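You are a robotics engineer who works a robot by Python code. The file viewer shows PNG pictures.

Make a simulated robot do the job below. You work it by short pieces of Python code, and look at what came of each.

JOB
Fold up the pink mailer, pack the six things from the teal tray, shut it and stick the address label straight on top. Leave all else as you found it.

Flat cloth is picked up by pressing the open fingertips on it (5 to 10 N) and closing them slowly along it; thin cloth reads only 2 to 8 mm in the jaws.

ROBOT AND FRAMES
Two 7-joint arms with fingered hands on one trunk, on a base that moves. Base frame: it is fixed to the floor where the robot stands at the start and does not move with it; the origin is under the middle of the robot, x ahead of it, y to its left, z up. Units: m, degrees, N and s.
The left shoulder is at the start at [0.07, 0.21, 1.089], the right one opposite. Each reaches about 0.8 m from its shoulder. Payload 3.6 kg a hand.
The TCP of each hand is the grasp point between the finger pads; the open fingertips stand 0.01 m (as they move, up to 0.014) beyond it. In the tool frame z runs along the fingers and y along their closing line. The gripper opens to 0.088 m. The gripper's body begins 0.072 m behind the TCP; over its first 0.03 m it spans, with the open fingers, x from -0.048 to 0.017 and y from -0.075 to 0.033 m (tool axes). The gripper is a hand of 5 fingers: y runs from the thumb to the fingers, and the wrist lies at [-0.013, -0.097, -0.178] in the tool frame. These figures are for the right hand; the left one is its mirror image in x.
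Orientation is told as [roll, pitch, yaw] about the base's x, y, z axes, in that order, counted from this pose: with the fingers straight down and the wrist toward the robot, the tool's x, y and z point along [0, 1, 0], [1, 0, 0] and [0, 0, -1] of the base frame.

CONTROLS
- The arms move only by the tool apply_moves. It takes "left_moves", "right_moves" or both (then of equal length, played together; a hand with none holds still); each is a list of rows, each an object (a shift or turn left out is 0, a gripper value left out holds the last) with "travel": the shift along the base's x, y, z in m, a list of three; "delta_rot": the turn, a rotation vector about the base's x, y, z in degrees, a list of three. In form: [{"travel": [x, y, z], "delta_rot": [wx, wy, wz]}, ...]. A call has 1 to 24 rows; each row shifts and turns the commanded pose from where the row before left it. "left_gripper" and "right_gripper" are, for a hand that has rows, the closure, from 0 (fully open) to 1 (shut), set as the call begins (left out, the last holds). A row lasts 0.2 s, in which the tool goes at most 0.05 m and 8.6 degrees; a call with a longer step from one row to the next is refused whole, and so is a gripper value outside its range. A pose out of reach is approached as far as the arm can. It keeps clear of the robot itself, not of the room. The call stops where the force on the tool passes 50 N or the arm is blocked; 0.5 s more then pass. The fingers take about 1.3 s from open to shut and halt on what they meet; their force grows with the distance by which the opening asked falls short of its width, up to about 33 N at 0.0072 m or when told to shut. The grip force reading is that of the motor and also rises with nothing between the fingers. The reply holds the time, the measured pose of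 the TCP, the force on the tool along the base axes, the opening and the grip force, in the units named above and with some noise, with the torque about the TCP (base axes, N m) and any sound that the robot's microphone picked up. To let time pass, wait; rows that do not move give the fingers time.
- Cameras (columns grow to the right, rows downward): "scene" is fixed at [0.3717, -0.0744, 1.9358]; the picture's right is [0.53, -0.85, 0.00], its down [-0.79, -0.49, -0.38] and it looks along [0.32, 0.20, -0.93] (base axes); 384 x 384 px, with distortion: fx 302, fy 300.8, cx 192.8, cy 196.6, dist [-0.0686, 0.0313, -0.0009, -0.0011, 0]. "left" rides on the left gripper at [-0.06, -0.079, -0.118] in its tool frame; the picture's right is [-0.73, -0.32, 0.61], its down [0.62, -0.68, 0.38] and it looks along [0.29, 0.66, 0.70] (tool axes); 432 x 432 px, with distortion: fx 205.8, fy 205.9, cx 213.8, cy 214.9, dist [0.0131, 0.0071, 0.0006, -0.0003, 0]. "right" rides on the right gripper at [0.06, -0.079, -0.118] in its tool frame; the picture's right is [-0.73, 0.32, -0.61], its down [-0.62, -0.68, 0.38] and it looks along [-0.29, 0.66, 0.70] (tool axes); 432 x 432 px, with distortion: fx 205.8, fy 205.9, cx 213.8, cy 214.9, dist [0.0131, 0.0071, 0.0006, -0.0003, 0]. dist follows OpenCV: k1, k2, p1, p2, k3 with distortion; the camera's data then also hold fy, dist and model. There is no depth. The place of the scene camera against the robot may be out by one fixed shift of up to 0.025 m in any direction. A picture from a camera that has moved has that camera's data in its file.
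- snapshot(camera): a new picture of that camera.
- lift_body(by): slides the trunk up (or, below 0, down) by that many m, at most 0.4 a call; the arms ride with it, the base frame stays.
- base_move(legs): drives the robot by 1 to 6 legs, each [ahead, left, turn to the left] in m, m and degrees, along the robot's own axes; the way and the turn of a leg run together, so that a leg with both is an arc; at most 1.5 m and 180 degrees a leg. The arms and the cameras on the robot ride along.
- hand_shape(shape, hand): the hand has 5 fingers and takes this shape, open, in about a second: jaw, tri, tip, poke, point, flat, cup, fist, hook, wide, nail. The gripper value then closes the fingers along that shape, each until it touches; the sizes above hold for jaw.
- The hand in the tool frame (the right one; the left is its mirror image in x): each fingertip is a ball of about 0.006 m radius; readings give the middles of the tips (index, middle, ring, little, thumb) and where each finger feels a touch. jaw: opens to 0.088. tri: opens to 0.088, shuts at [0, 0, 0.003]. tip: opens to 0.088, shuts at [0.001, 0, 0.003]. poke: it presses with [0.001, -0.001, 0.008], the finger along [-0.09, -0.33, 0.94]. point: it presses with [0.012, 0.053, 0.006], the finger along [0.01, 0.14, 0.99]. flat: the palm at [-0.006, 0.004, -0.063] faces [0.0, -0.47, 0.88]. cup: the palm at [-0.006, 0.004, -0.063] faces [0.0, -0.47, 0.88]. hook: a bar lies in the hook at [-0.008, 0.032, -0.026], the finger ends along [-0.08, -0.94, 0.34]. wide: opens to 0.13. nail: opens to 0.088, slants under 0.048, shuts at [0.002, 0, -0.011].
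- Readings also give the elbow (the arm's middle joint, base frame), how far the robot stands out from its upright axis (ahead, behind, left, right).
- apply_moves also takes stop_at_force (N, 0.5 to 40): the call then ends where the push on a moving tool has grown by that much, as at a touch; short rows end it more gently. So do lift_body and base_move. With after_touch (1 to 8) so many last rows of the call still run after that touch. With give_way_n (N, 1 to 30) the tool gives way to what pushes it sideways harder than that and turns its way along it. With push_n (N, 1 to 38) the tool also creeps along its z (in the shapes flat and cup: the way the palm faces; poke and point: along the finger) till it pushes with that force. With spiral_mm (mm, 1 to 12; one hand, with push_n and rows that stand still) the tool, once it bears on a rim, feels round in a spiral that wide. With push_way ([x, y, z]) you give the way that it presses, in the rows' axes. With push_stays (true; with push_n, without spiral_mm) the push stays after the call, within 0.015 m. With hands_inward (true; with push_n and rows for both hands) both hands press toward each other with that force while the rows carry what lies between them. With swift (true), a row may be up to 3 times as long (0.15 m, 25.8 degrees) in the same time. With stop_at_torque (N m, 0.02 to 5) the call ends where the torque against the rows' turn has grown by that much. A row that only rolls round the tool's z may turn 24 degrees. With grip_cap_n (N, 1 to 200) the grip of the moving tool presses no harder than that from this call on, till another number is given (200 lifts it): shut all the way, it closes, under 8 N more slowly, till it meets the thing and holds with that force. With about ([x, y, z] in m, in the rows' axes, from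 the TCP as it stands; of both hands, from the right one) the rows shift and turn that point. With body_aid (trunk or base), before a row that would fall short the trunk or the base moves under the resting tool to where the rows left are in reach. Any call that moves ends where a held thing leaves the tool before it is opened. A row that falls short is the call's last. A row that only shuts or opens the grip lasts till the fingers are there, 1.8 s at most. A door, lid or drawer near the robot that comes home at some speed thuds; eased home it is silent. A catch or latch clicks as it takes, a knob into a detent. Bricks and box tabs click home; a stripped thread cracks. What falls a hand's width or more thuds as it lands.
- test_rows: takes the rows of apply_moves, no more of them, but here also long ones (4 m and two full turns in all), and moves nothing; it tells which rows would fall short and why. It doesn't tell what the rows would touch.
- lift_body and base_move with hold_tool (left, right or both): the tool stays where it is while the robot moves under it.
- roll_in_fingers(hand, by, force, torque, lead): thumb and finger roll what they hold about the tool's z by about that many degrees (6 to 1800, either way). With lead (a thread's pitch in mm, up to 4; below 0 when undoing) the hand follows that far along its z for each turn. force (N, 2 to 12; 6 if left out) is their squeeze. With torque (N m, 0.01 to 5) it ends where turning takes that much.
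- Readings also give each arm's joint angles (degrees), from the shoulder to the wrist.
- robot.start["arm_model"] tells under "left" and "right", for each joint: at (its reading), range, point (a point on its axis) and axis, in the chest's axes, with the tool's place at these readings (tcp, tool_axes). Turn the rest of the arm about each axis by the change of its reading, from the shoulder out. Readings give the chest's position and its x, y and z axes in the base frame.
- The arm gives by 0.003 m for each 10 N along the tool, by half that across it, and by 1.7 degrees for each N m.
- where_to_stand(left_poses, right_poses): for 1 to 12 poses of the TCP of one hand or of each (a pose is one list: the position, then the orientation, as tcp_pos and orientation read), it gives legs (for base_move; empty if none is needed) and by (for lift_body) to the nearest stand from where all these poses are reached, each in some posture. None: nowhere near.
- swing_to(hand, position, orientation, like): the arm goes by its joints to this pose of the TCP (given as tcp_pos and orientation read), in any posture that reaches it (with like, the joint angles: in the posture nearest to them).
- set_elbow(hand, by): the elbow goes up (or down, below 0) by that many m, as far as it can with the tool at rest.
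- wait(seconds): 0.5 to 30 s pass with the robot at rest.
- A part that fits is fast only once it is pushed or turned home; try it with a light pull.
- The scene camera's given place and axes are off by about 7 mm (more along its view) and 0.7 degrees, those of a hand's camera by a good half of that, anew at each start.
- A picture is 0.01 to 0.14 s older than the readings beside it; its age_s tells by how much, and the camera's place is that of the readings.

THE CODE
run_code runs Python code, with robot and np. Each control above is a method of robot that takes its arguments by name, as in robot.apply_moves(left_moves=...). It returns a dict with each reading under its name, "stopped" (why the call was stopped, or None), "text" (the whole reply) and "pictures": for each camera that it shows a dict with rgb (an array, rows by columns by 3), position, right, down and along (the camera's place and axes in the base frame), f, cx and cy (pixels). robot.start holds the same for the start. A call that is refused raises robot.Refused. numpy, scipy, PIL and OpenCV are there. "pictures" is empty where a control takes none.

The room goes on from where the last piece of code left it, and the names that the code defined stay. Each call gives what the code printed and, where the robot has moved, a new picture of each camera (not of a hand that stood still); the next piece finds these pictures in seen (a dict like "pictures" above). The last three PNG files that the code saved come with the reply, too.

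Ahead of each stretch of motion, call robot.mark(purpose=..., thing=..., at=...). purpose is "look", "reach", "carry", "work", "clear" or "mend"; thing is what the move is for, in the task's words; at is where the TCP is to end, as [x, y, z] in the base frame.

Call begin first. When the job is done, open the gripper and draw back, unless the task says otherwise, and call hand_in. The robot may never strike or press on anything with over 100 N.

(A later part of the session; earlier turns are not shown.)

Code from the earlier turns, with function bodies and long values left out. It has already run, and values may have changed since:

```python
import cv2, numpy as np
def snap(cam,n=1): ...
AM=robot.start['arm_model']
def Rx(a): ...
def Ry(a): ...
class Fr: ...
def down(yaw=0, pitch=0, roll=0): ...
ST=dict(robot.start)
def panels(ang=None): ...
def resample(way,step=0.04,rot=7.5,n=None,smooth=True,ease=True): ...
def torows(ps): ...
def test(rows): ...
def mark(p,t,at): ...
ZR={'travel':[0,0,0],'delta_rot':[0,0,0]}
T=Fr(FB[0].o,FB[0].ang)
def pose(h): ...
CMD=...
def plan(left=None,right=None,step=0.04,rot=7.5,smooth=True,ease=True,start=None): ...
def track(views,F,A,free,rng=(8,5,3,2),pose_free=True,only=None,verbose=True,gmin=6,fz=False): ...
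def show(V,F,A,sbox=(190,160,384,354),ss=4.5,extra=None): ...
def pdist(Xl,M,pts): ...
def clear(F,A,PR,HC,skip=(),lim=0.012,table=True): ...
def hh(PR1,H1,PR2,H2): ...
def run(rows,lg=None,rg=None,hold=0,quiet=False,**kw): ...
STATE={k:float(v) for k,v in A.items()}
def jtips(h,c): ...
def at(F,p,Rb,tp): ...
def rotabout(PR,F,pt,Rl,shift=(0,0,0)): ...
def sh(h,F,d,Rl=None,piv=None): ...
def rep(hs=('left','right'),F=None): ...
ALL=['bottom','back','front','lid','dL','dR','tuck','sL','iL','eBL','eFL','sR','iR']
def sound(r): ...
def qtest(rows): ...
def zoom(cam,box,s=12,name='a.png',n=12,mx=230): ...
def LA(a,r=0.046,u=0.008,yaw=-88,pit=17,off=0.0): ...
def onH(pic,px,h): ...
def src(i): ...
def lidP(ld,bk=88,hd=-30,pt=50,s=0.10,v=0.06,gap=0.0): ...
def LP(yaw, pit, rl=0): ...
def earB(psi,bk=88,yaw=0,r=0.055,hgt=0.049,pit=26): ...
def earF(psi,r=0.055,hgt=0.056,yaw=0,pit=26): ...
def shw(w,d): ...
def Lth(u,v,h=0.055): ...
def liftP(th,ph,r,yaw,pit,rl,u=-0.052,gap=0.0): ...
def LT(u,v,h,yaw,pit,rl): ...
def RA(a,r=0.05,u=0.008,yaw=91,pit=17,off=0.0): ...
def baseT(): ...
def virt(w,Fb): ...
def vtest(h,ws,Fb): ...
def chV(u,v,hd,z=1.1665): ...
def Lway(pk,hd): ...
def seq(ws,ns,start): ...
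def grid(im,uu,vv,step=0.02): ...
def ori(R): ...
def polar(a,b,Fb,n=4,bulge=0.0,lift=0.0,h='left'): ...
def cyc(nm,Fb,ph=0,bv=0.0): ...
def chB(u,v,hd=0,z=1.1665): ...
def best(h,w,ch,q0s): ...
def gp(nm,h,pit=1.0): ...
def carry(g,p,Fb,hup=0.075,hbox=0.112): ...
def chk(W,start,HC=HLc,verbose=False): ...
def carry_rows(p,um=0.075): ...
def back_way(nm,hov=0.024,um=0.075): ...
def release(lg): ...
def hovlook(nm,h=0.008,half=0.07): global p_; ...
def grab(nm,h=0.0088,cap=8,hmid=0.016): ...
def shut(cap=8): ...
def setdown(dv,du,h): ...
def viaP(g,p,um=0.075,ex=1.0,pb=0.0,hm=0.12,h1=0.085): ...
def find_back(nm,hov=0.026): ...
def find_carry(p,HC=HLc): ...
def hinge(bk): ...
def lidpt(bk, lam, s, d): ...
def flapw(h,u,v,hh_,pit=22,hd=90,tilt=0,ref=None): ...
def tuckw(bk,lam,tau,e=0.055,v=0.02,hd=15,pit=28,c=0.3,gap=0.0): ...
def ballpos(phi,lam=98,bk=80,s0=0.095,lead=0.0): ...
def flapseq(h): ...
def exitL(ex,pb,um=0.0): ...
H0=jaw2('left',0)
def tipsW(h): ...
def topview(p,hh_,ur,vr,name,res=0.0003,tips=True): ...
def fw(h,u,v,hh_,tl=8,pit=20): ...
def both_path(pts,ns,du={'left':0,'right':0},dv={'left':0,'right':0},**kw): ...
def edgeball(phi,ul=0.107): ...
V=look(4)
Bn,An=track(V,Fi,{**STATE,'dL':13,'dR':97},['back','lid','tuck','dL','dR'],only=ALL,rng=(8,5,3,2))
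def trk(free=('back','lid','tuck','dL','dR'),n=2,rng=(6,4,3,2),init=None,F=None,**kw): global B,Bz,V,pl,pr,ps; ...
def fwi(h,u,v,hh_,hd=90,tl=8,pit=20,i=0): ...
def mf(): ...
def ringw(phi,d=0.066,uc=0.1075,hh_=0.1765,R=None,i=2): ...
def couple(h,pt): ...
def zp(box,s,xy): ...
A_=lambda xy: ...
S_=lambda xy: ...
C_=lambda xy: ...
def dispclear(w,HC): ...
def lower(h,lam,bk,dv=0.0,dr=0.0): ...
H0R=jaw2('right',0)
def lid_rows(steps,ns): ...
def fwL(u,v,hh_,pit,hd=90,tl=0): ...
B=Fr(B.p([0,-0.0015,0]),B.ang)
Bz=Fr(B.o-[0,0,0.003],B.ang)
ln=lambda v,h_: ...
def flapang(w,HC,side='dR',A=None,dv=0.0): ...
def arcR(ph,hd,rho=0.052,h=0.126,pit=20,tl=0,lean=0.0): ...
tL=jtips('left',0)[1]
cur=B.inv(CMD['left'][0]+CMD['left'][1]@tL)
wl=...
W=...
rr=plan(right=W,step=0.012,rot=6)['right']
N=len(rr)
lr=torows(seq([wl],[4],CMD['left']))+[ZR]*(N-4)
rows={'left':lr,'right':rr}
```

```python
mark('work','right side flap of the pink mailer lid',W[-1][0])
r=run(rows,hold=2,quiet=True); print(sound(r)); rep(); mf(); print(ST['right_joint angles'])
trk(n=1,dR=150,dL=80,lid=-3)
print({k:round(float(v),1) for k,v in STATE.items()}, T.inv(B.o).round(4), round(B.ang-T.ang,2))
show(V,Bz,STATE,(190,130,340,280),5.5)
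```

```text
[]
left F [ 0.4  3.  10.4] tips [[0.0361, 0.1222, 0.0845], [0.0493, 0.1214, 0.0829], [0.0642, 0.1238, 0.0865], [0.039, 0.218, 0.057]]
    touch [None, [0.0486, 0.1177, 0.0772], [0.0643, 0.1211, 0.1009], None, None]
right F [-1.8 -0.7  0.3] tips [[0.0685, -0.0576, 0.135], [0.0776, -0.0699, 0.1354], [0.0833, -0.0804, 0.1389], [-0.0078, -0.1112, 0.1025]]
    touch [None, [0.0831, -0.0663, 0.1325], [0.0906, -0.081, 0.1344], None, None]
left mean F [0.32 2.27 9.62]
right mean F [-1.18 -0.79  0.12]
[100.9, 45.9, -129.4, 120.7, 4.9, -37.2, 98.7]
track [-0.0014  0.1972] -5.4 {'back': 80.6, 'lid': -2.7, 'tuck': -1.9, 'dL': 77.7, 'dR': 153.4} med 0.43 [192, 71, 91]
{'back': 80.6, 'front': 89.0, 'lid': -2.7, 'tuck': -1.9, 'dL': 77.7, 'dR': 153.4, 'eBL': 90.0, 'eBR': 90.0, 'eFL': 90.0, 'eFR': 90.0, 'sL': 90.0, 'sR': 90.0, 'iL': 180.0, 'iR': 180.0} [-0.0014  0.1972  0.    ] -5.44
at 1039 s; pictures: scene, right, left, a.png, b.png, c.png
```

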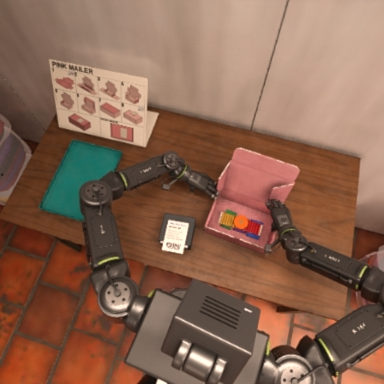

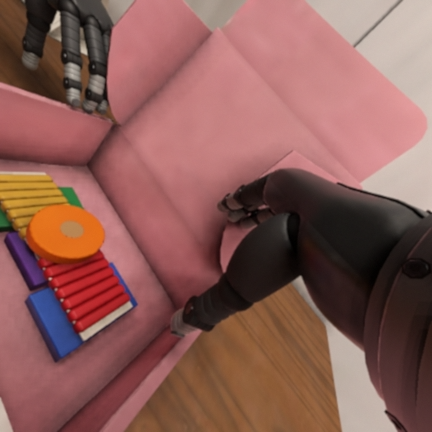

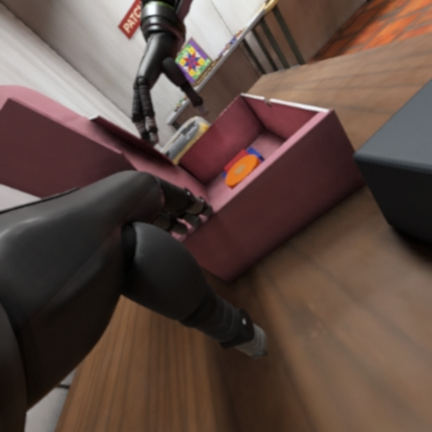

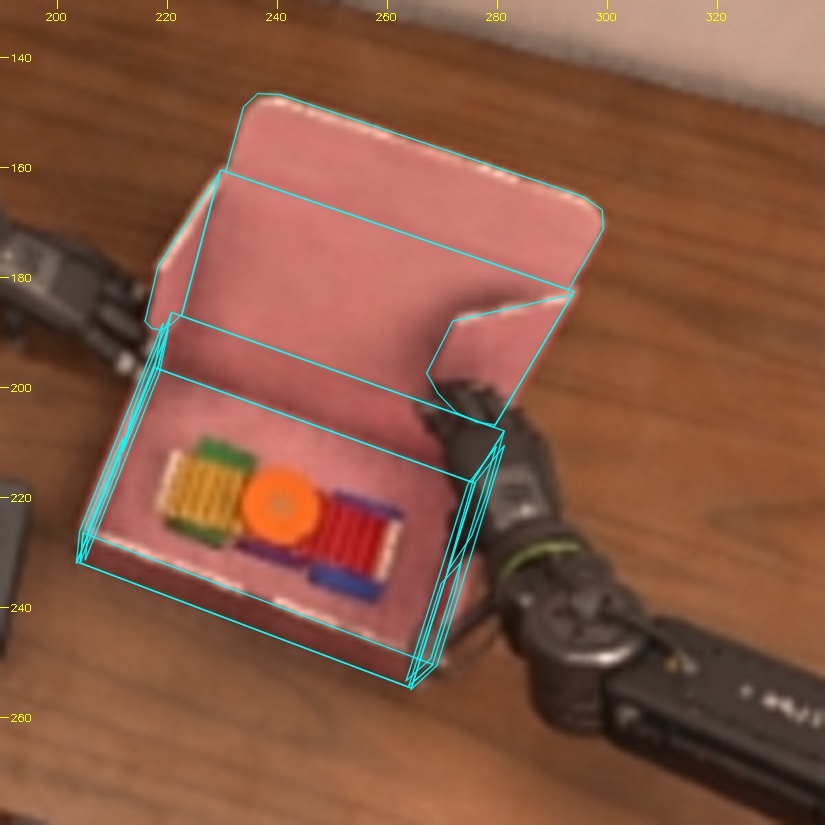

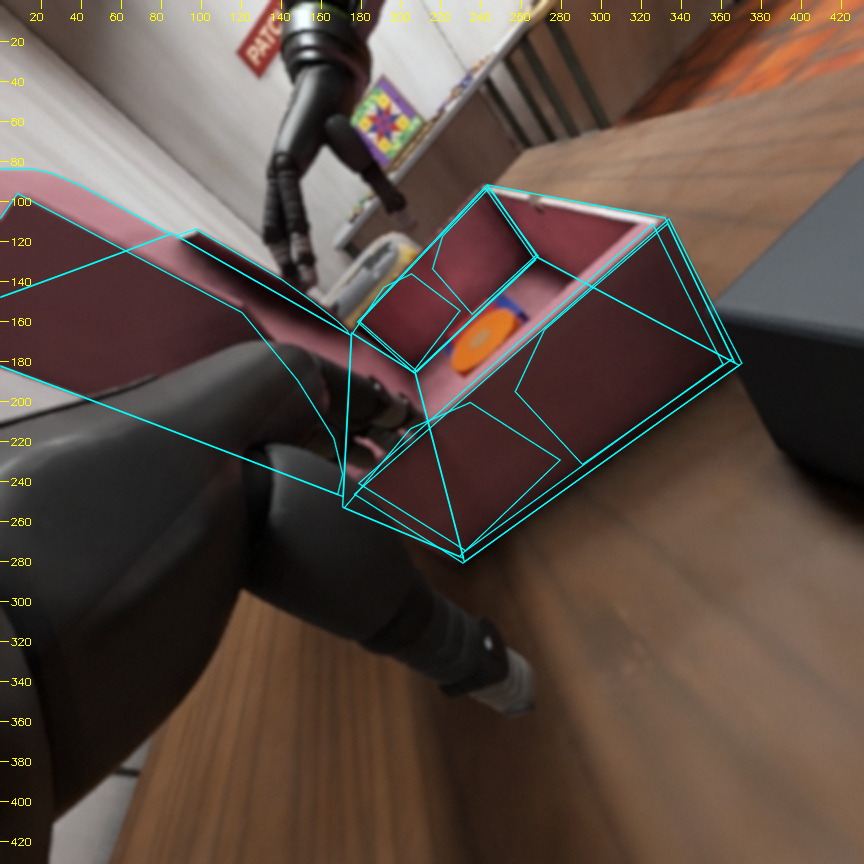

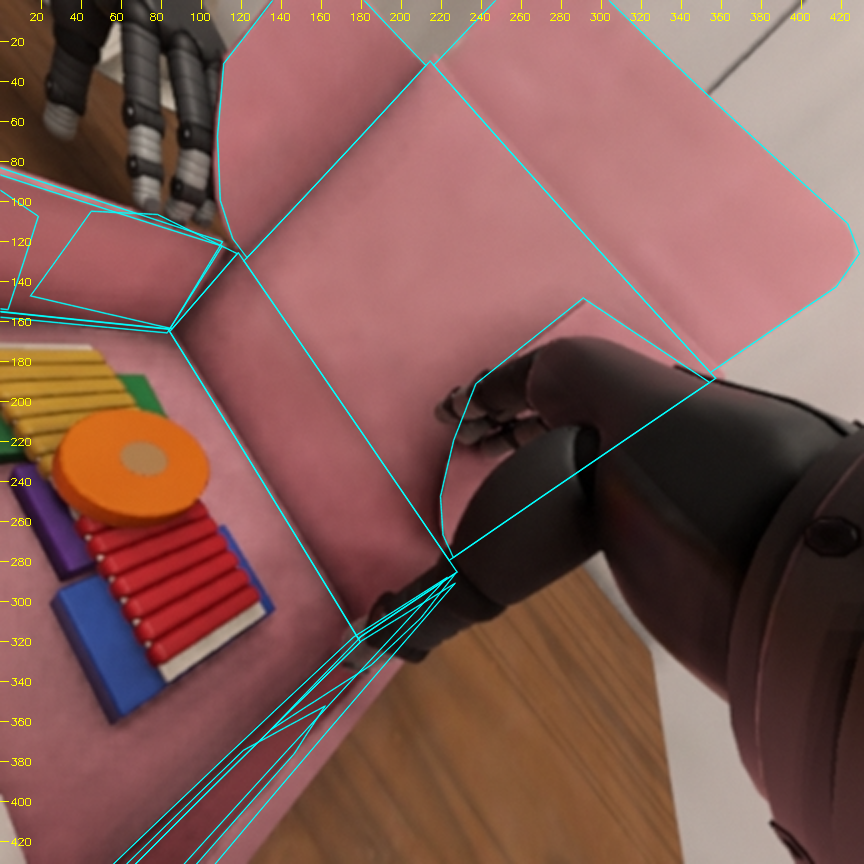

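```python
w1=sh('right',B,[0.0135,0.002,0.0])
tR1=jtips('right',0)[1]
w2=fwi('right',0.050,-0.060,0.150,30,0,22,1)
w3=fwi('right',0.015,-0.050,0.205,30,0,25,1)
for ph in (85,100,115): print(ph,[clear(Bz,{**STATE,'dR':ph,'lid':1},w,H0R,lim=0.02) for w in (w2,w3)])
print(hh(w3,H0R,CMD['left'],H0))
rows={'right':torows(seq([w1],[3],CMD['right']))}
mark('work','right side flap of the pink mailer lid',w1[0])
r=run(rows,quiet=True); print(sound(r)); rep()
V=[(c,r['pictures'][c]) for c in ('scene','right') if c in r['pictures']]
pmax=dict(r['pictures'])
rows=plan(right=[w2,w3],step=0.022,rot=6)
mark('clear','right side flap of the pink mailer lid',w3[0])
r=run(rows,quiet=True); print(sound(r)); rep()
trk(n=2,dR=95,dL=80,lid=1,rng=(12,8,5,3,2))
print({k:round(float(v),1) for k,v in STATE.items()}, T.inv(B.o).round(4), round(B.ang-T.ang,2))
show(V,Bz,STATE,(190,130,340,280),5.5)
```

```text
85 [{}, {}]
100 [{}, {}]
115 [{}, {}]
(103, 'f0', 'f1p')
[]
left F [-0.7  1.5 11. ] tips [[0.0342, 0.1225, 0.0831], [0.0483, 0.1223, 0.0825], [0.0624, 0.1236, 0.0851], [0.0393, 0.2183, 0.0558]]
    touch [None, [0.0478, 0.1177, 0.0777], [0.0629, 0.1197, 0.0992], None, None]
right F [-0.7 -0.1 -0.5] tips [[0.0781, -0.0559, 0.1354], [0.0854, -0.068, 0.1351], [0.0933, -0.0801, 0.1386], [0.0006, -0.1078, 0.1028]]
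    touch [None, [0.092, -0.0652, 0.1341], [0.0989, -0.0809, 0.1346], None, None]
[]
left F [-0.3 -0.1 11.9] tips [[0.0343, 0.1226, 0.0832], [0.0484, 0.1223, 0.0826], [0.0616, 0.1227, 0.0856], [0.0395, 0.2183, 0.0558]]
    touch [None, [0.0479, 0.1175, 0.0773], [0.0623, 0.1205, 0.0997], None, None]
right F [-0.4  0.3  1.1] tips [[0.0097, 0.0661, 0.2046], [0.0181, 0.0543, 0.2048], [0.0243, 0.0415, 0.2079], [-0.0659, 0.017, 0.1644]]
    touch [None, None, None, None, None]
track [0.0072 0.1923] -2.2 {'back': 82.5, 'lid': -2.3, 'tuck': -1.8, 'dL': 77.1, 'dR': 93.9} med 0.49 [147, 109, 119]
{'back': 82.5, 'front': 89.0, 'lid': -2.3, 'tuck': -1.8, 'dL': 77.1, 'dR': 93.9, 'eBL': 90.0, 'eBR': 90.0, 'eFL': 90.0, 'eFR': 90.0, 'sL': 90.0, 'sR': 90.0, 'iL': 180.0, 'iR': 180.0} [0.0072 0.1923 0.    ] -2.23
at 1049 s; pictures: scene, right, a.png, b.png, c.png
```

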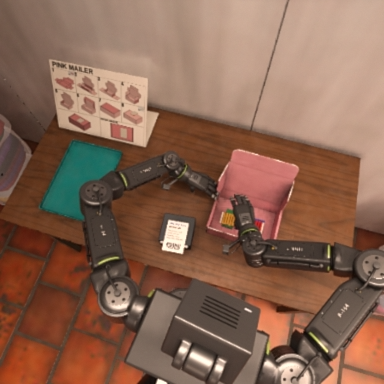

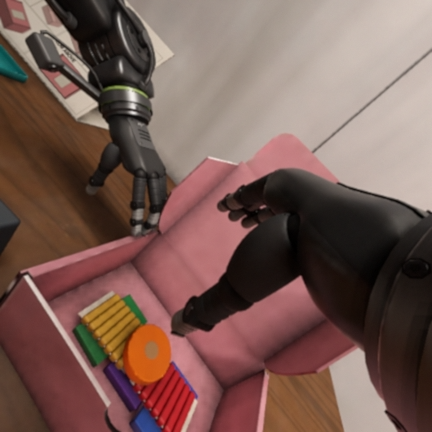

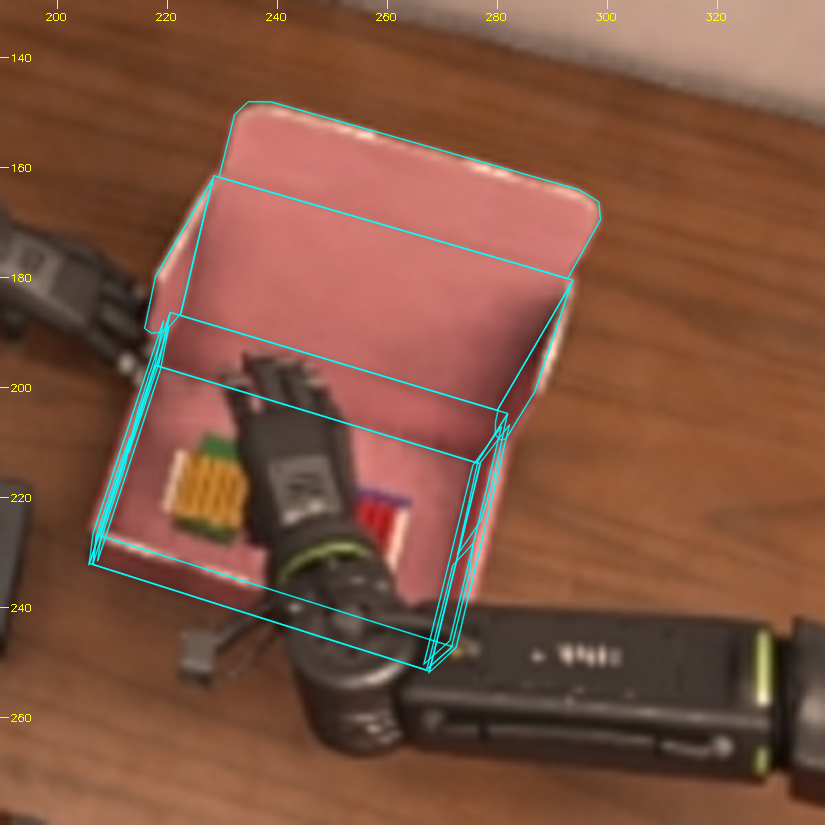

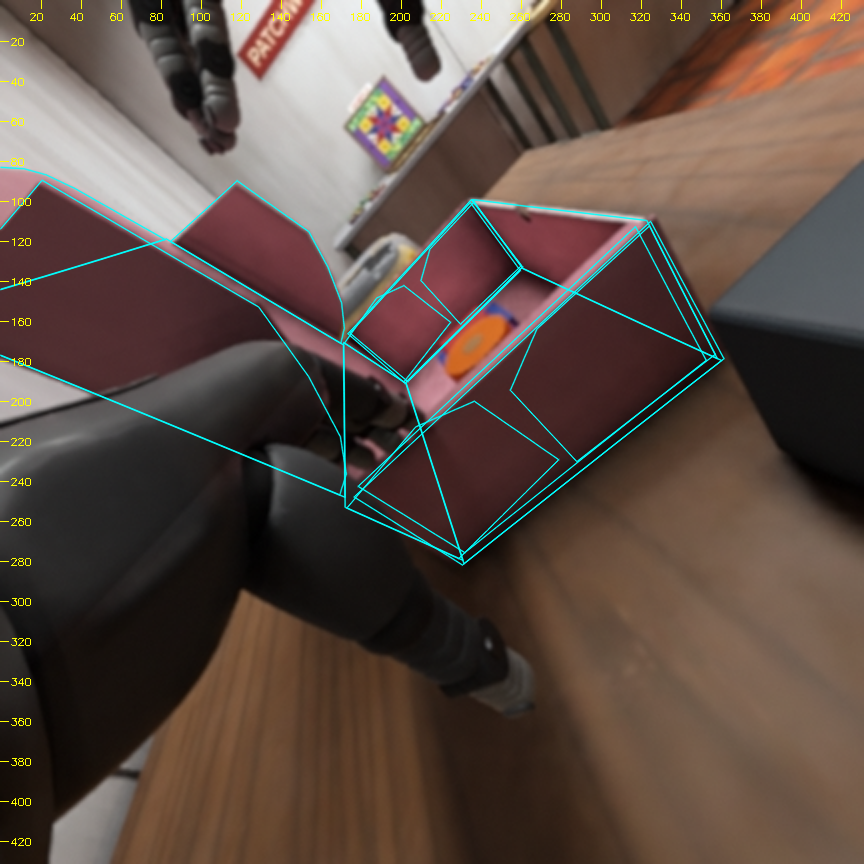

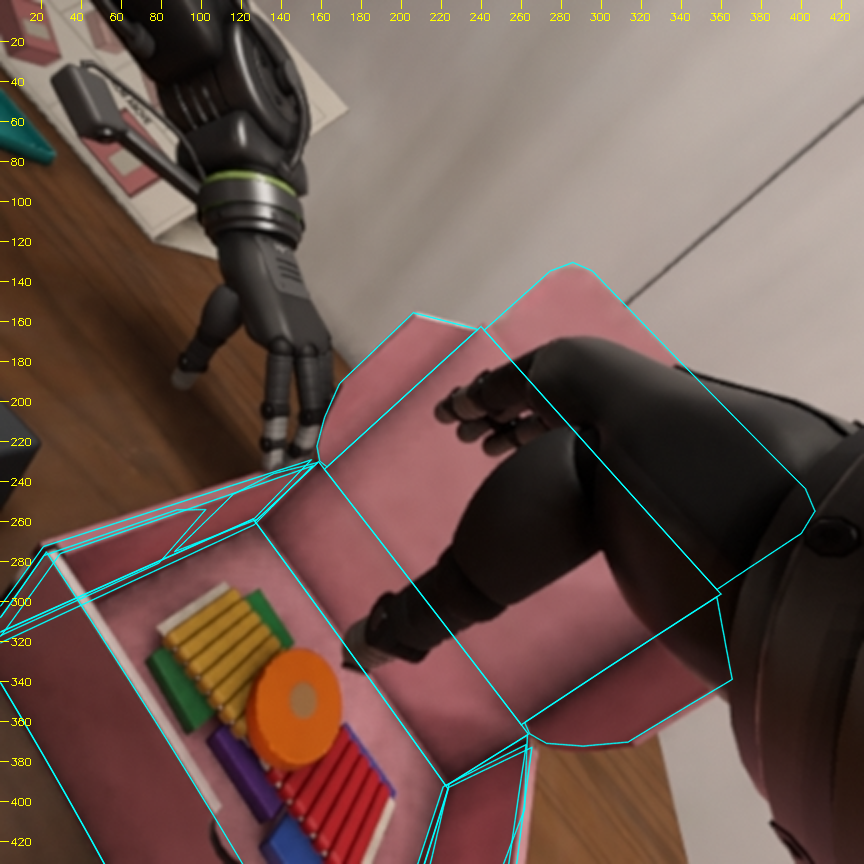

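```python
P_,R_,N_=H0R
for nm in ('f1p','f1m','f1','t0','t','tm','tb'):
    k=N_==nm; print(nm,P_[k][0].round(4),P_[k][-1].round(4),R_[k][[0,-1]])
print(ST['right_joint angles'],ST['right_fingertips'])
print(AM['right']['range'])
print('base',B.inv(np.r_[ST['robot x, y, heading'][:2],0]).round(3),ST['robot x, y, heading'][2]-B.ang, B.inv(np.array(ST['chest position'])).round(3))
def Rpy(p,psi): return Ry(-p)@Rx(psi)@down(0,0)
print(Rpy(50,25).round(2))
CH=Fr(np.array(ST['chest position']),ST['robot x, y, heading'][2])
q0=np.array(ST['right_joint angles'])
def edge(bk,lam,tau,e=0.077,off=0):
    cr=lidpt(bk,lam,0.159,0); a=np.radians(lam-tau); return cr+e*np.array([-np.cos(a),np.sin(a)])+off*np.array([np.sin(a),np.cos(a)])
print(edge(82,100,-2),edge(82,100,95))
for p in (40,50,60):
  for psi in (10,25,40):
    o=[]
    for E in (edge(82,100,0),edge(82,95,50),edge(82,95,100)):
        w=at(B,[E[0],0.02,E[1]],Rpy(p,psi),np.array([-0.009,0.042,-0.015]))
        o.append(best('right',w,CH,[q0]))
    print(p,psi,o)
```

```text
f1p [-0.006  0.021 -0.08 ] [-0.0074  0.0483 -0.0476] [0.009 0.009]
f1m [-0.0074  0.0483 -0.0476] [-0.0083  0.0526 -0.0193] [0.0078 0.0078]
f1 [-0.0083  0.0526 -0.0193] [-0.009  0.05   0.003] [0.006 0.006]
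t0 [ 0.    -0.05   0.003] [ 0.    -0.05   0.003] [0.0065 0.0065]
t [ 0.0004 -0.049  -0.0016] [ 0.002  -0.0452 -0.02  ] [0.0068 0.0078]
tm [ 0.002  -0.0452 -0.02  ] [ 0.005  -0.0392 -0.045 ] [0.0078 0.008 ]
tb [ 0.005  -0.0392 -0.045 ] [ 0.01  -0.023 -0.078] [0.008  0.0135]
[99.8, 28.5, -115.9, 130.9, 14.3, -64.7, 101.8] [[0.0052, 0.0488, 0.0025], [-0.0092, 0.0501, 0.003], [-0.0234, 0.0505, -0.0002], [-0.0358, 0.0484, -0.0155], [0.0004, -0.0498, 0.0013]]
[[-66.0, 170.0], [-23.0, 147.0], [-147.0, 147.0], [2.0, 144.0], [-164.0, 164.0], [-81.0, 81.0], [-172.0, 172.0]]
base [-0.497  0.047 -0.784] -3.577217510017496 [-0.496  0.044  0.383]
[[-0.32  0.64  0.69]
 [ 0.91  0.    0.42]
 [ 0.27  0.77 -0.58]]
[0.1352 0.3056] [0.0425 0.237 ]
40 10 [([81, 25, -88, 108, 5, -71, 92], 0.4), ([113, 17, -125, 124, 13, -81, 132], 0.331), ([24, 14, -51, 125, -25, -71, 54], 0.33)]
40 25 [([68, 30, -74, 109, 3, -54, 90], 0.396), ([52, 32, -66, 126, -4, -65, 82], 0.324), ([43, 33, -69, 126, -17, -62, 87], 0.324)]
40 40 [([60, 33, -66, 107, 5, -36, 90], 0.404), ([50, 38, -65, 124, -4, -45, 93], 0.331), ([40, 39, -67, 124, -18, -41, 98], 0.334)]
50 10 [([69, 25, -81, 107, -13, -69, 90], 0.404), ([39, 20, -60, 123, -26, -72, 66], 0.338), ([27, 20, -60, 121, -38, -64, 68], 0.344)]
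50 25 [([60, 29, -71, 107, -14, -49, 92], 0.401), ([51, 33, -71, 124, -21, -60, 90], 0.333), ([35, 32, -66, 122, -33, -53, 89], 0.34)]
50 40 [([54, 31, -63, 104, -15, -29, 96], 0.413), ([49, 39, -70, 121, -25, -40, 104], 0.344), ([31, 36, -61, 119, -36, -33, 101], 0.352)]
60 10 [([56, 22, -72, 104, -32, -61, 87], 0.416), ([35, 21, -61, 119, -41, -63, 73], 0.353), ([28, 23, -65, 116, -53, -60, 82], 0.365)]
60 25 [([60, 29, -76, 104, -34, -47, 105], 0.415), ([49, 33, -74, 120, -39, -55, 98], 0.35), ([27, 29, -61, 117, -52, -43, 94], 0.362)]
60 40 [([41, 24, -50, 100, -28, -18, 91], 0.429), ([40, 35, -62, 117, -43, -32, 108], 0.363), ([31, 35, -64, 114, -63, -31, 121], 0.375)]
at 1049 s; pictures: none, as the robot has not moved
```

```python
tT=jtips('right',0)[4]
def clr(w,A=None,HC=None,lim=0.03,skip=('eFL','eBL','eBR','eFR','bottom')):
    HC=HC or H0R; X=Bz.inv(w[0]+HC[0]@w[1].T); out={}
    for n,(M,pts) in panels(A or STATE).items():
        if n in skip: continue
        d,q=pdist(X,M,pts); d=d-HC[1]-0.001
        for g,k in (('th',np.char.startswith(HC[2],'t')),('rest',~np.char.startswith(HC[2],'t'))):
            i=np.where(k)[0][d[k].argmin()]
            if d[i]<lim: out[n+'/'+g]=(round(float(d[i])*1000,1),str(HC[2][i]))
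    return out
def intool(w,X): return (B.p(X)-w[0])@w[1]
bk=STATE['back']; lam=180-bk-STATE['lid']; print(bk,lam)
for p in (60,65,70):
    for s in (0.134,0.138,0.142):
        c=lidpt(bk,lam,s,0.0075); w=at(B,[c[0],0.03,c[1]],Rpy(p,20),tT)
        E=edge(bk,lam,STATE['tuck']); 
        print(p,s,clr(w,lim=0.012),intool(w,[E[0],0.022,E[1]]).round(3))
```

```text
82.5206338665323 99.80073814800448
60 0.134 {'lid/th': (-1.3, 't0'), 'tuck/rest': (-8.4, 'f0m')} [ 0.001  0.049 -0.026]
60 0.138 {'lid/th': (-1.3, 't0'), 'tuck/rest': (-8.1, 'f2m')} [ 0.001  0.045 -0.025]
60 0.142 {'lid/th': (-1.3, 't0'), 'tuck/th': (10.5, 't'), 'tuck/rest': (-6.9, 'f3m')} [ 0.     0.042 -0.024]
65 0.134 {'lid/th': (-1.3, 't0'), 'tuck/rest': (-7.6, 'f2m')} [-0.002  0.051 -0.018]
65 0.138 {'lid/th': (-1.3, 't0'), 'tuck/rest': (-7.2, 'f2m')} [-0.002  0.047 -0.017]
65 0.142 {'lid/th': (-1.3, 't0'), 'tuck/th': (10.7, 't'), 'tuck/rest': (-5.1, 'f3')} [-0.002  0.043 -0.016]
70 0.134 {'lid/th': (-1.3, 't0'), 'tuck/rest': (-7.0, 'f1')} [-0.005  0.052 -0.01 ]
70 0.138 {'lid/th': (-1.3, 't0'), 'tuck/rest': (-6.7, 'f3')} [-0.005  0.048 -0.009]
70 0.142 {'lid/th': (-1.3, 't0'), 'tuck/th': (10.9, 't0'), 'tuck/rest': (-4.1, 'f3')} [-0.005  0.044 -0.008]
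at 1049 s; pictures: none, as the robot has not moved
```

```python
print(Bz.o-B.o, T.o[2], B.o[2])
print(B.inv(Bz.p(panels(STATE)['tuck'][1])).round(4))
```

```text
[ 0.     0.    -0.003] 0.7838244692814808 0.7838244692814808
[[ 0.118  -0.111   0.2305]
 [ 0.1296 -0.111   0.2873]
 [ 0.1324 -0.105   0.3011]
 [ 0.1334 -0.092   0.306 ]
 [ 0.1334  0.092   0.306 ]
 [ 0.1324  0.105   0.3011]
 [ 0.1296  0.111   0.2873]
 [ 0.118   0.111   0.2305]]
at 1049 s; pictures: none, as the robot has not moved
```

```python
def thw(s,d,p=65,psi=20,v=0.03,lam_=None,bk_=None):
    c=lidpt(bk_ or bk,lam_ or lam,s,d); return at(B,[c[0],v,c[1]],Rpy(p,psi),tT)
for s in (0.146,0.148,0.150,0.158): print(s,clr(thw(s,0.009),lim=0.02))
wh=thw(0.160,0.014)
wa=at(B,[0.040,0.050,0.285],Rpy(42,25),tR1)
wb=thw(0.172,0.050,p=60)
W=[wa,wb,wh]
mn={}
for w in resample([CMD['right']]+W,0.008,3):
    for k,v_ in clr(w,lim=0.04).items():
        if k not in mn or v_[0]<mn[k][0]: mn[k]=v_
print(mn, min(hh(w,H0R,CMD['left'],H0)[0] for w in resample([CMD['right']]+W,0.02,5)))
rows=plan(right=W,step=0.03,rot=7); print(len(rows['right']),qtest(rows))
print(B.inv(wh[0]+jtips('right',0)@wh[1].T).round(3))
```

```text
0.146 {'lid/th': (0.2, 't0'), 'tuck/th': (8.0, 't0'), 'tuck/rest': (-1.1, 'f3')}
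0.148 {'lid/th': (0.2, 't0'), 'tuck/th': (6.3, 't0'), 'tuck/rest': (0.9, 'f3')}
0.15 {'lid/th': (0.2, 't0'), 'tuck/th': (4.7, 't0'), 'tuck/rest': (2.9, 'f3')}
0.158 {'lid/th': (0.2, 't0'), 'tuck/th': (0.3, 't0'), 'tuck/rest': (10.9, 'f3')}
{'tuck/rest': (12.7, 'f3'), 'lid/th': (5.2, 't0'), 'tuck/th': (5.2, 't0')} 103
11 every row is in reach
[[ 0.145  0.035  0.324]
 [ 0.151  0.022  0.322]
 [ 0.153  0.008  0.322]
 [ 0.142 -0.01   0.324]
 [ 0.104  0.03   0.234]]
at 1051 s; pictures: scene
```

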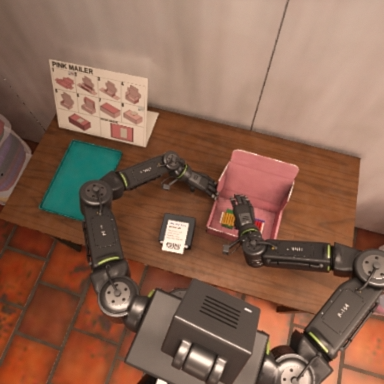

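```python
def Rpy(p,psi,rl=-2.5): return Rx(rl)@Ry(-p)@Rx(psi)@down(0,0)
wh=thw(0.159,0.014); wb=thw(0.172,0.050,p=60); wa=at(B,[0.040,0.050,0.285],Rpy(42,25),tR1)
print(clr(wh,lim=0.02),clr(thw(0.146,0.009),lim=0.02))
rows=plan(right=[wa,wb,wh],step=0.03,rot=7)
mark('reach','tuck flap of the pink mailer',wh[0])
r=run(rows,quiet=True); print(sound(r)); rep(); print(ST['right_joint angles'])
trk(n=2)
print({k:round(float(v),1) for k,v in STATE.items()}, T.inv(B.o).round(4), round(B.ang-T.ang,2))
show(V,Bz,STATE,(190,130,340,280),5.5)
```

```text
{'lid/th': (5.2, 't0'), 'tuck/th': (5.2, 't0'), 'tuck/rest': (12.9, 'f0')} {'lid/th': (0.2, 't0'), 'tuck/th': (8.0, 't0'), 'tuck/rest': (0.7, 'f3')}
[]
left F [ 1.   0.3 11.6] tips [[0.0347, 0.1256, 0.0843], [0.0487, 0.1246, 0.0838], [0.0622, 0.1251, 0.0867], [0.0451, 0.2209, 0.0572]]
    touch [None, [0.0469, 0.1204, 0.0786], [0.0618, 0.1221, 0.1006], None, None]
right F [ 0.3 -0.2 -0.1] tips [[0.1473, 0.0413, 0.322], [0.1527, 0.0279, 0.3215], [0.1545, 0.0134, 0.3218], [0.1058, 0.0323, 0.2329]]
    touch [None, None, None, None, None]
[89.3, 25.6, -111.3, 104.0, -30.3, -67.1, 125.2]
track [0.0045 0.1909] -2.0 {'back': 79.8, 'lid': 1.1, 'tuck': -3.0, 'dL': 75.9, 'dR': 95.6} med 0.49 [164, 110, 8]
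{'back': 79.8, 'front': 89.0, 'lid': 1.1, 'tuck': -3.0, 'dL': 75.9, 'dR': 95.6, 'eBL': 90.0, 'eBR': 90.0, 'eFL': 90.0, 'eFR': 90.0, 'sL': 90.0, 'sR': 90.0, 'iL': 180.0, 'iR': 180.0} [0.0045 0.1909 0.    ] -1.98
at 1058 s; pictures: scene, right, a.png, b.png, c.png
```

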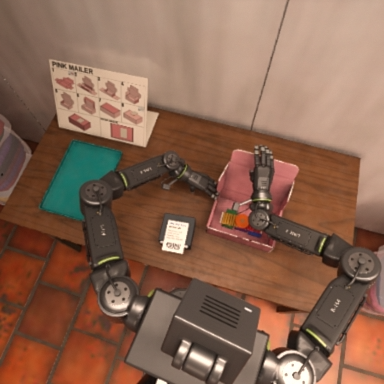

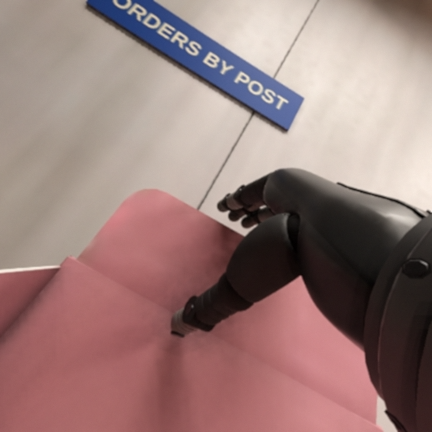

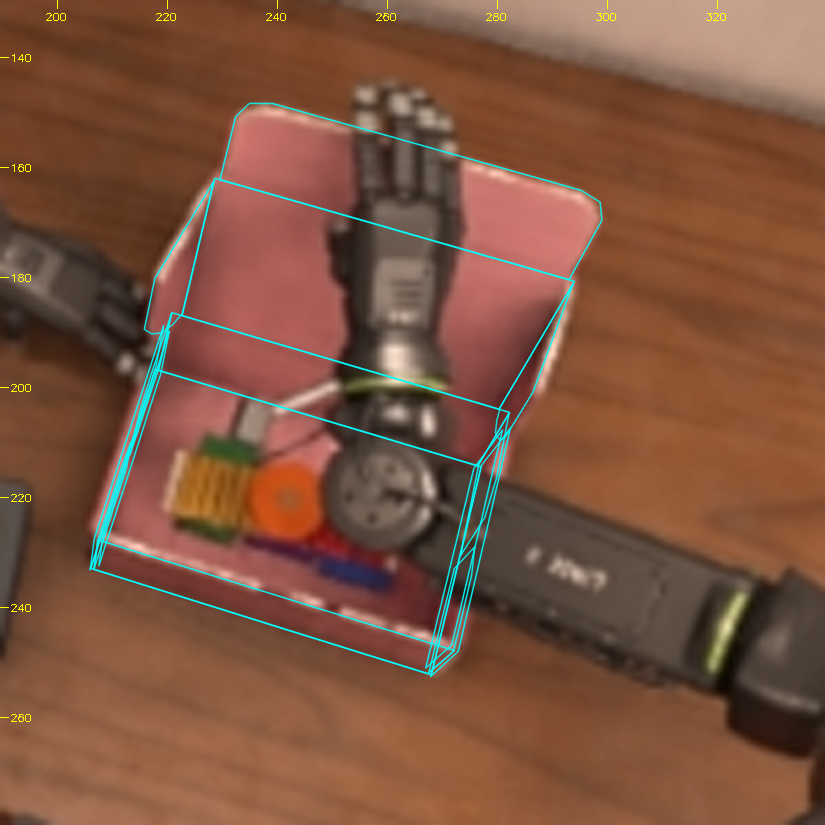

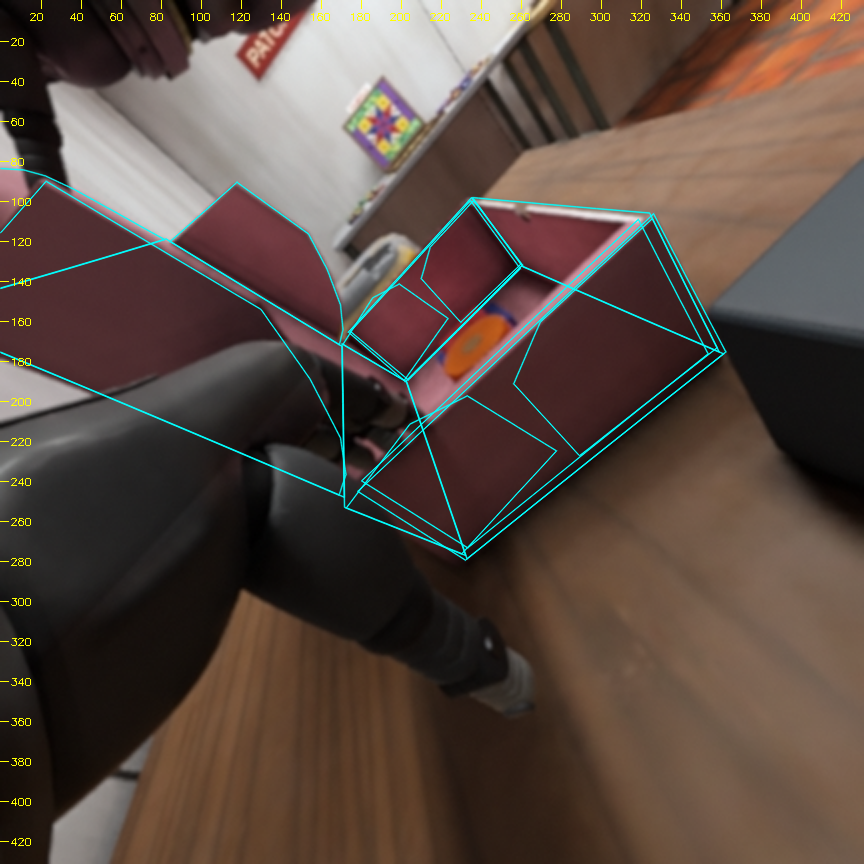

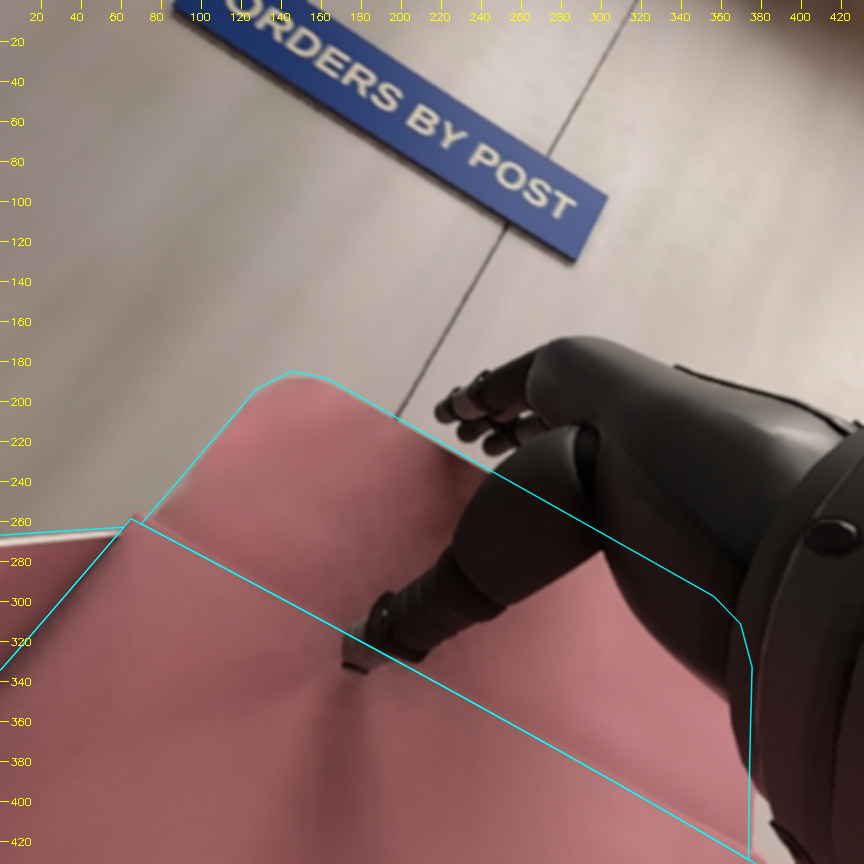

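```python
bk=STATE['back']; lam=180-bk-STATE['lid']
w1=thw(0.147,0.008); w2=shw(w1,[0.0005,0,-0.010])
print(clr(w1,lim=0.02),B.inv(w1[0])-B.inv(CMD['right'][0]))
rows={'right':torows(seq([w1,w2],[3,4],CMD['right']))}
mark('work','tuck flap of the pink mailer',w2[0])
r=run(rows,quiet=True); print(sound(r)); rep(); print(r['right_opening'],r['right_finger_force'])
V=[(c,r['pictures'][c]) for c in ('scene','right')]+[('left',snap('left'))]; V=[V[0],V[2],V[1]]
Bn,An=track(V,Bz,{**STATE,'tuck':10},['back','lid','tuck'],only=ALL,rng=(12,8,5,3))
show(V,Bn,An,(190,130,340,280),5.5)
```

```text
{'lid/th': (-0.8, 't0'), 'tuck/th': (6.7, 't0'), 'tuck/rest': (1.6, 'f3')} [ 0.003  -0.001  -0.0132]
[]
left F [ 1.  -0.2 11.5] tips [[0.0376, 0.1271, 0.0844], [0.0517, 0.126, 0.0838], [0.0644, 0.1254, 0.0857], [0.0484, 0.2224, 0.0572]]
    touch [None, [0.0513, 0.1204, 0.0782], [0.0651, 0.1222, 0.1004], None, None]
right F [ 2.6 -1.3 12. ] tips [[0.1528, 0.0412, 0.307], [0.1584, 0.0272, 0.3029], [0.1602, 0.0127, 0.3032], [0.1119, 0.0313, 0.214]]
    touch [[0.1358, 0.0362, 0.3033], None, None, [0.1351, -0.0109, 0.3034], None]
0.0816 0.1
Traceback (most recent call last):
  File "code359", line 7, in <module>
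    V=[(c,r['pictures'][c]) for c in ('scene','right')]+[('left',snap('left'))]; V=[V[0],V[2],V[1]]
          ~~~~~~~~~~~~~^^^
KeyError: 'scene'
at 1061 s; pictures: scene, right
```

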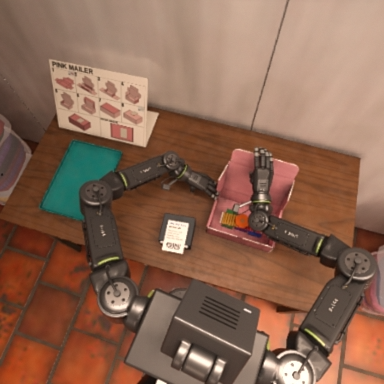

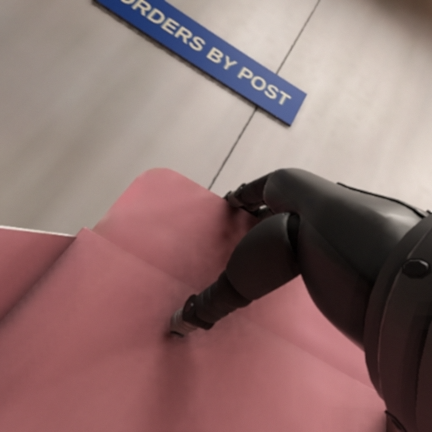

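```python
trk(free=('back','lid','tuck'),n=2,rng=(8,5,3,2),tuck=3)
print({k:round(float(v),1) for k,v in STATE.items()}, T.inv(B.o).round(4), round(B.ang-T.ang,2))
show(V,Bz,STATE,(190,130,340,280),5.5)
print(clr(pose('right'),lim=0.02))
```

```text
track [0.0044 0.1917] -2.3 {'back': 79.9, 'lid': -0.1, 'tuck': -1.2} med 0.5 [161, 101, 15]
{'back': 79.9, 'front': 89.0, 'lid': -0.1, 'tuck': -1.2, 'dL': 75.9, 'dR': 95.6, 'eBL': 90.0, 'eBR': 90.0, 'eFL': 90.0, 'eFR': 90.0, 'sL': 90.0, 'sR': 90.0, 'iL': 180.0, 'iR': 180.0} [0.0044 0.1917 0.    ] -2.31
{'lid/th': (-0.9, 't0'), 'tuck/th': (11.4, 't'), 'tuck/rest': (-3.5, 'f3')}
at 1061 s; pictures: a.png, b.png, c.png
```

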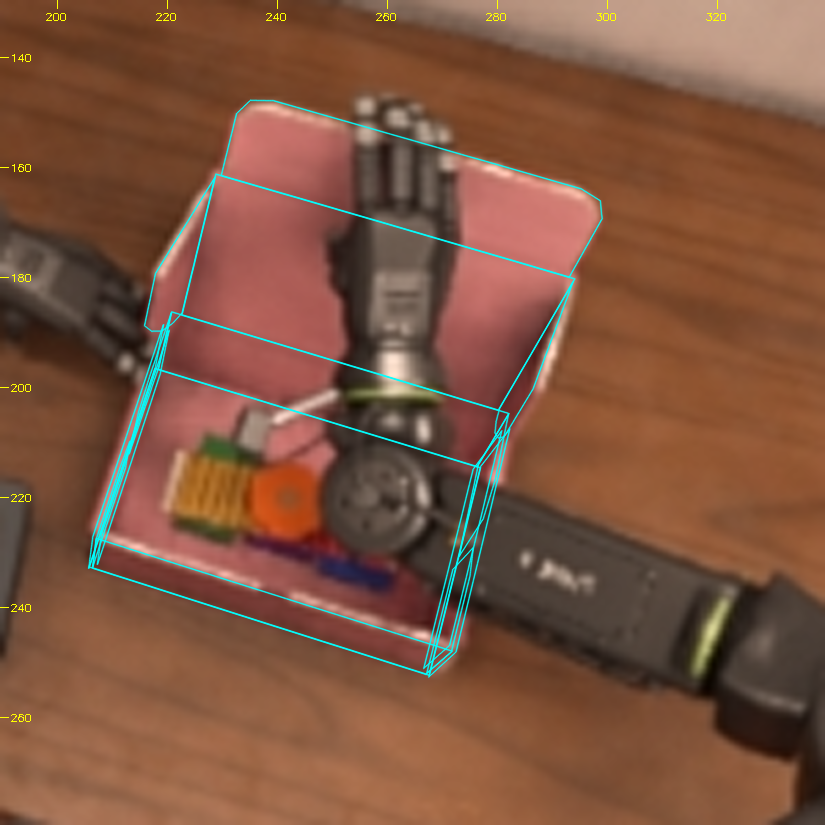

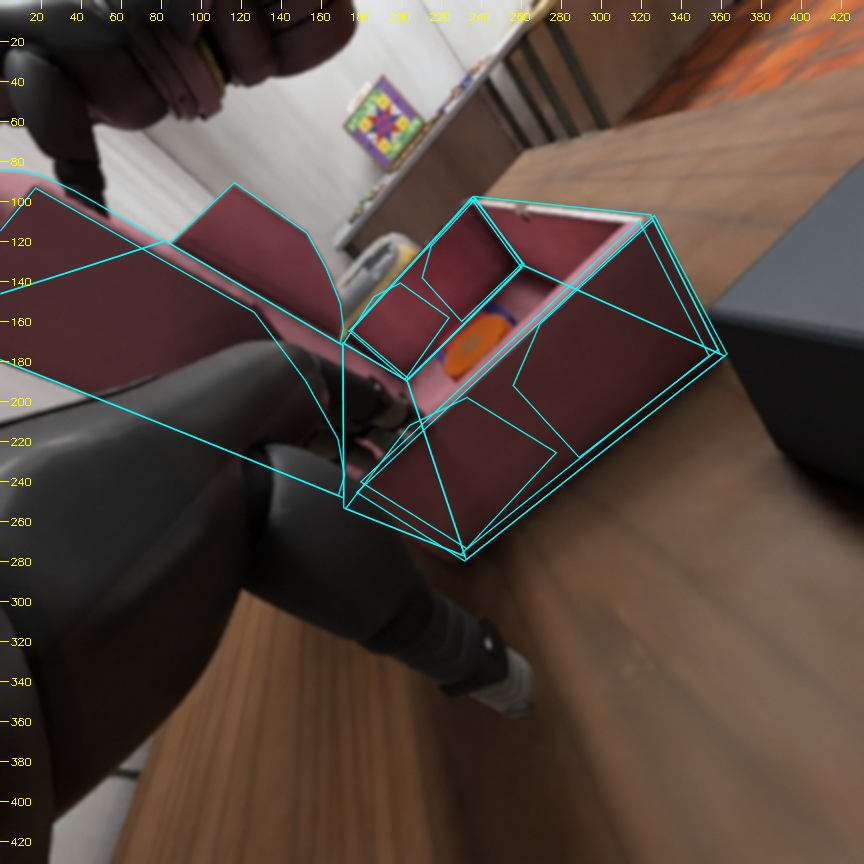

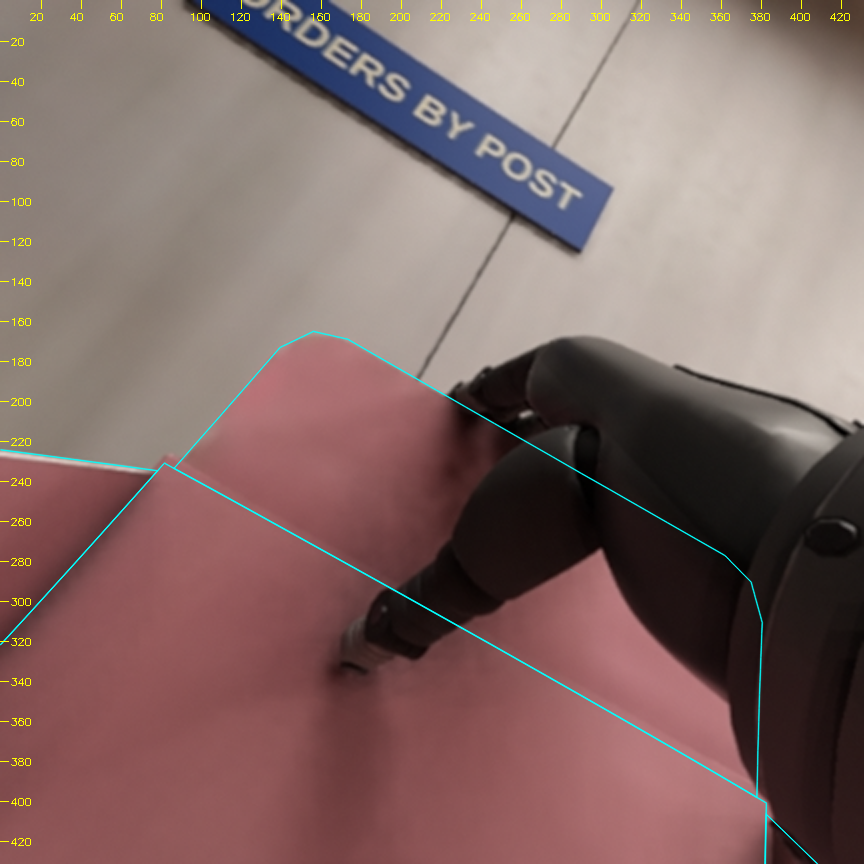

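```python
piv=B.inv(CMD['right'][0]+CMD['right'][1]@tT)
w3=rotabout(CMD['right'],B,piv,Ry(-10),[0.001,0,-0.003])
print(B.inv(w3[0]+jtips('right',0)@w3[1].T).round(3), B.inv(CMD['right'][0]+jtips('right',0)@CMD['right'][1].T).round(3))
rows={'right':torows(seq([w3],[5],CMD['right']))}
r=run(rows,quiet=True); print(sound(r)); rep(); print(ST['right_joint angles'])
trk(free=('back','lid','tuck'),n=1,rng=(10,8,5,3,2),tuck=14,lid=-3)
print({k:round(float(v),1) for k,v in STATE.items()}, T.inv(B.o).round(4), round(B.ang-T.ang,2))
show(V,Bz,STATE,(190,130,340,280),5.5)
```

```text
[[ 0.136  0.039  0.302]
 [ 0.142  0.026  0.302]
 [ 0.144  0.012  0.302]
 [ 0.133 -0.006  0.304]
 [ 0.111  0.03   0.207]] [[ 0.151  0.039  0.299]
 [ 0.157  0.026  0.298]
 [ 0.159  0.012  0.298]
 [ 0.149 -0.006  0.302]
 [ 0.11   0.03   0.21 ]]
[]
left F [ 1.2  0.5 11.2] tips [[0.0372, 0.1264, 0.0836], [0.0513, 0.1254, 0.083], [0.0637, 0.1247, 0.0858], [0.0475, 0.2218, 0.0565]]
    touch [None, [0.0491, 0.1212, 0.0779], [0.064, 0.1229, 0.0999], None, None]
right F [ 2.1  0.3 13.1] tips [[0.1385, 0.0414, 0.3064], [0.1448, 0.0287, 0.308], [0.1467, 0.0143, 0.3087], [0.1133, 0.0306, 0.2103]]
    touch [[0.1231, 0.0382, 0.3037], None, None, [0.1231, -0.0097, 0.3048], [0.1173, 0.0308, 0.2101]]
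[80.3, 25.3, -109.1, 99.0, -47.6, -69.5, 126.9]
track [0.0051 0.1921] -2.2 {'back': 80.1, 'lid': 0.6, 'tuck': 6.0} med 0.48 [168, 98, 11]
{'back': 80.1, 'front': 89.0, 'lid': 0.6, 'tuck': 6.0, 'dL': 75.9, 'dR': 95.6, 'eBL': 90.0, 'eBR': 90.0, 'eFL': 90.0, 'eFR': 90.0, 'sL': 90.0, 'sR': 90.0, 'iL': 180.0, 'iR': 180.0} [0.0051 0.1921 0.    ] -2.22
at 1063 s; pictures: scene, right, a.png, b.png, c.png
```

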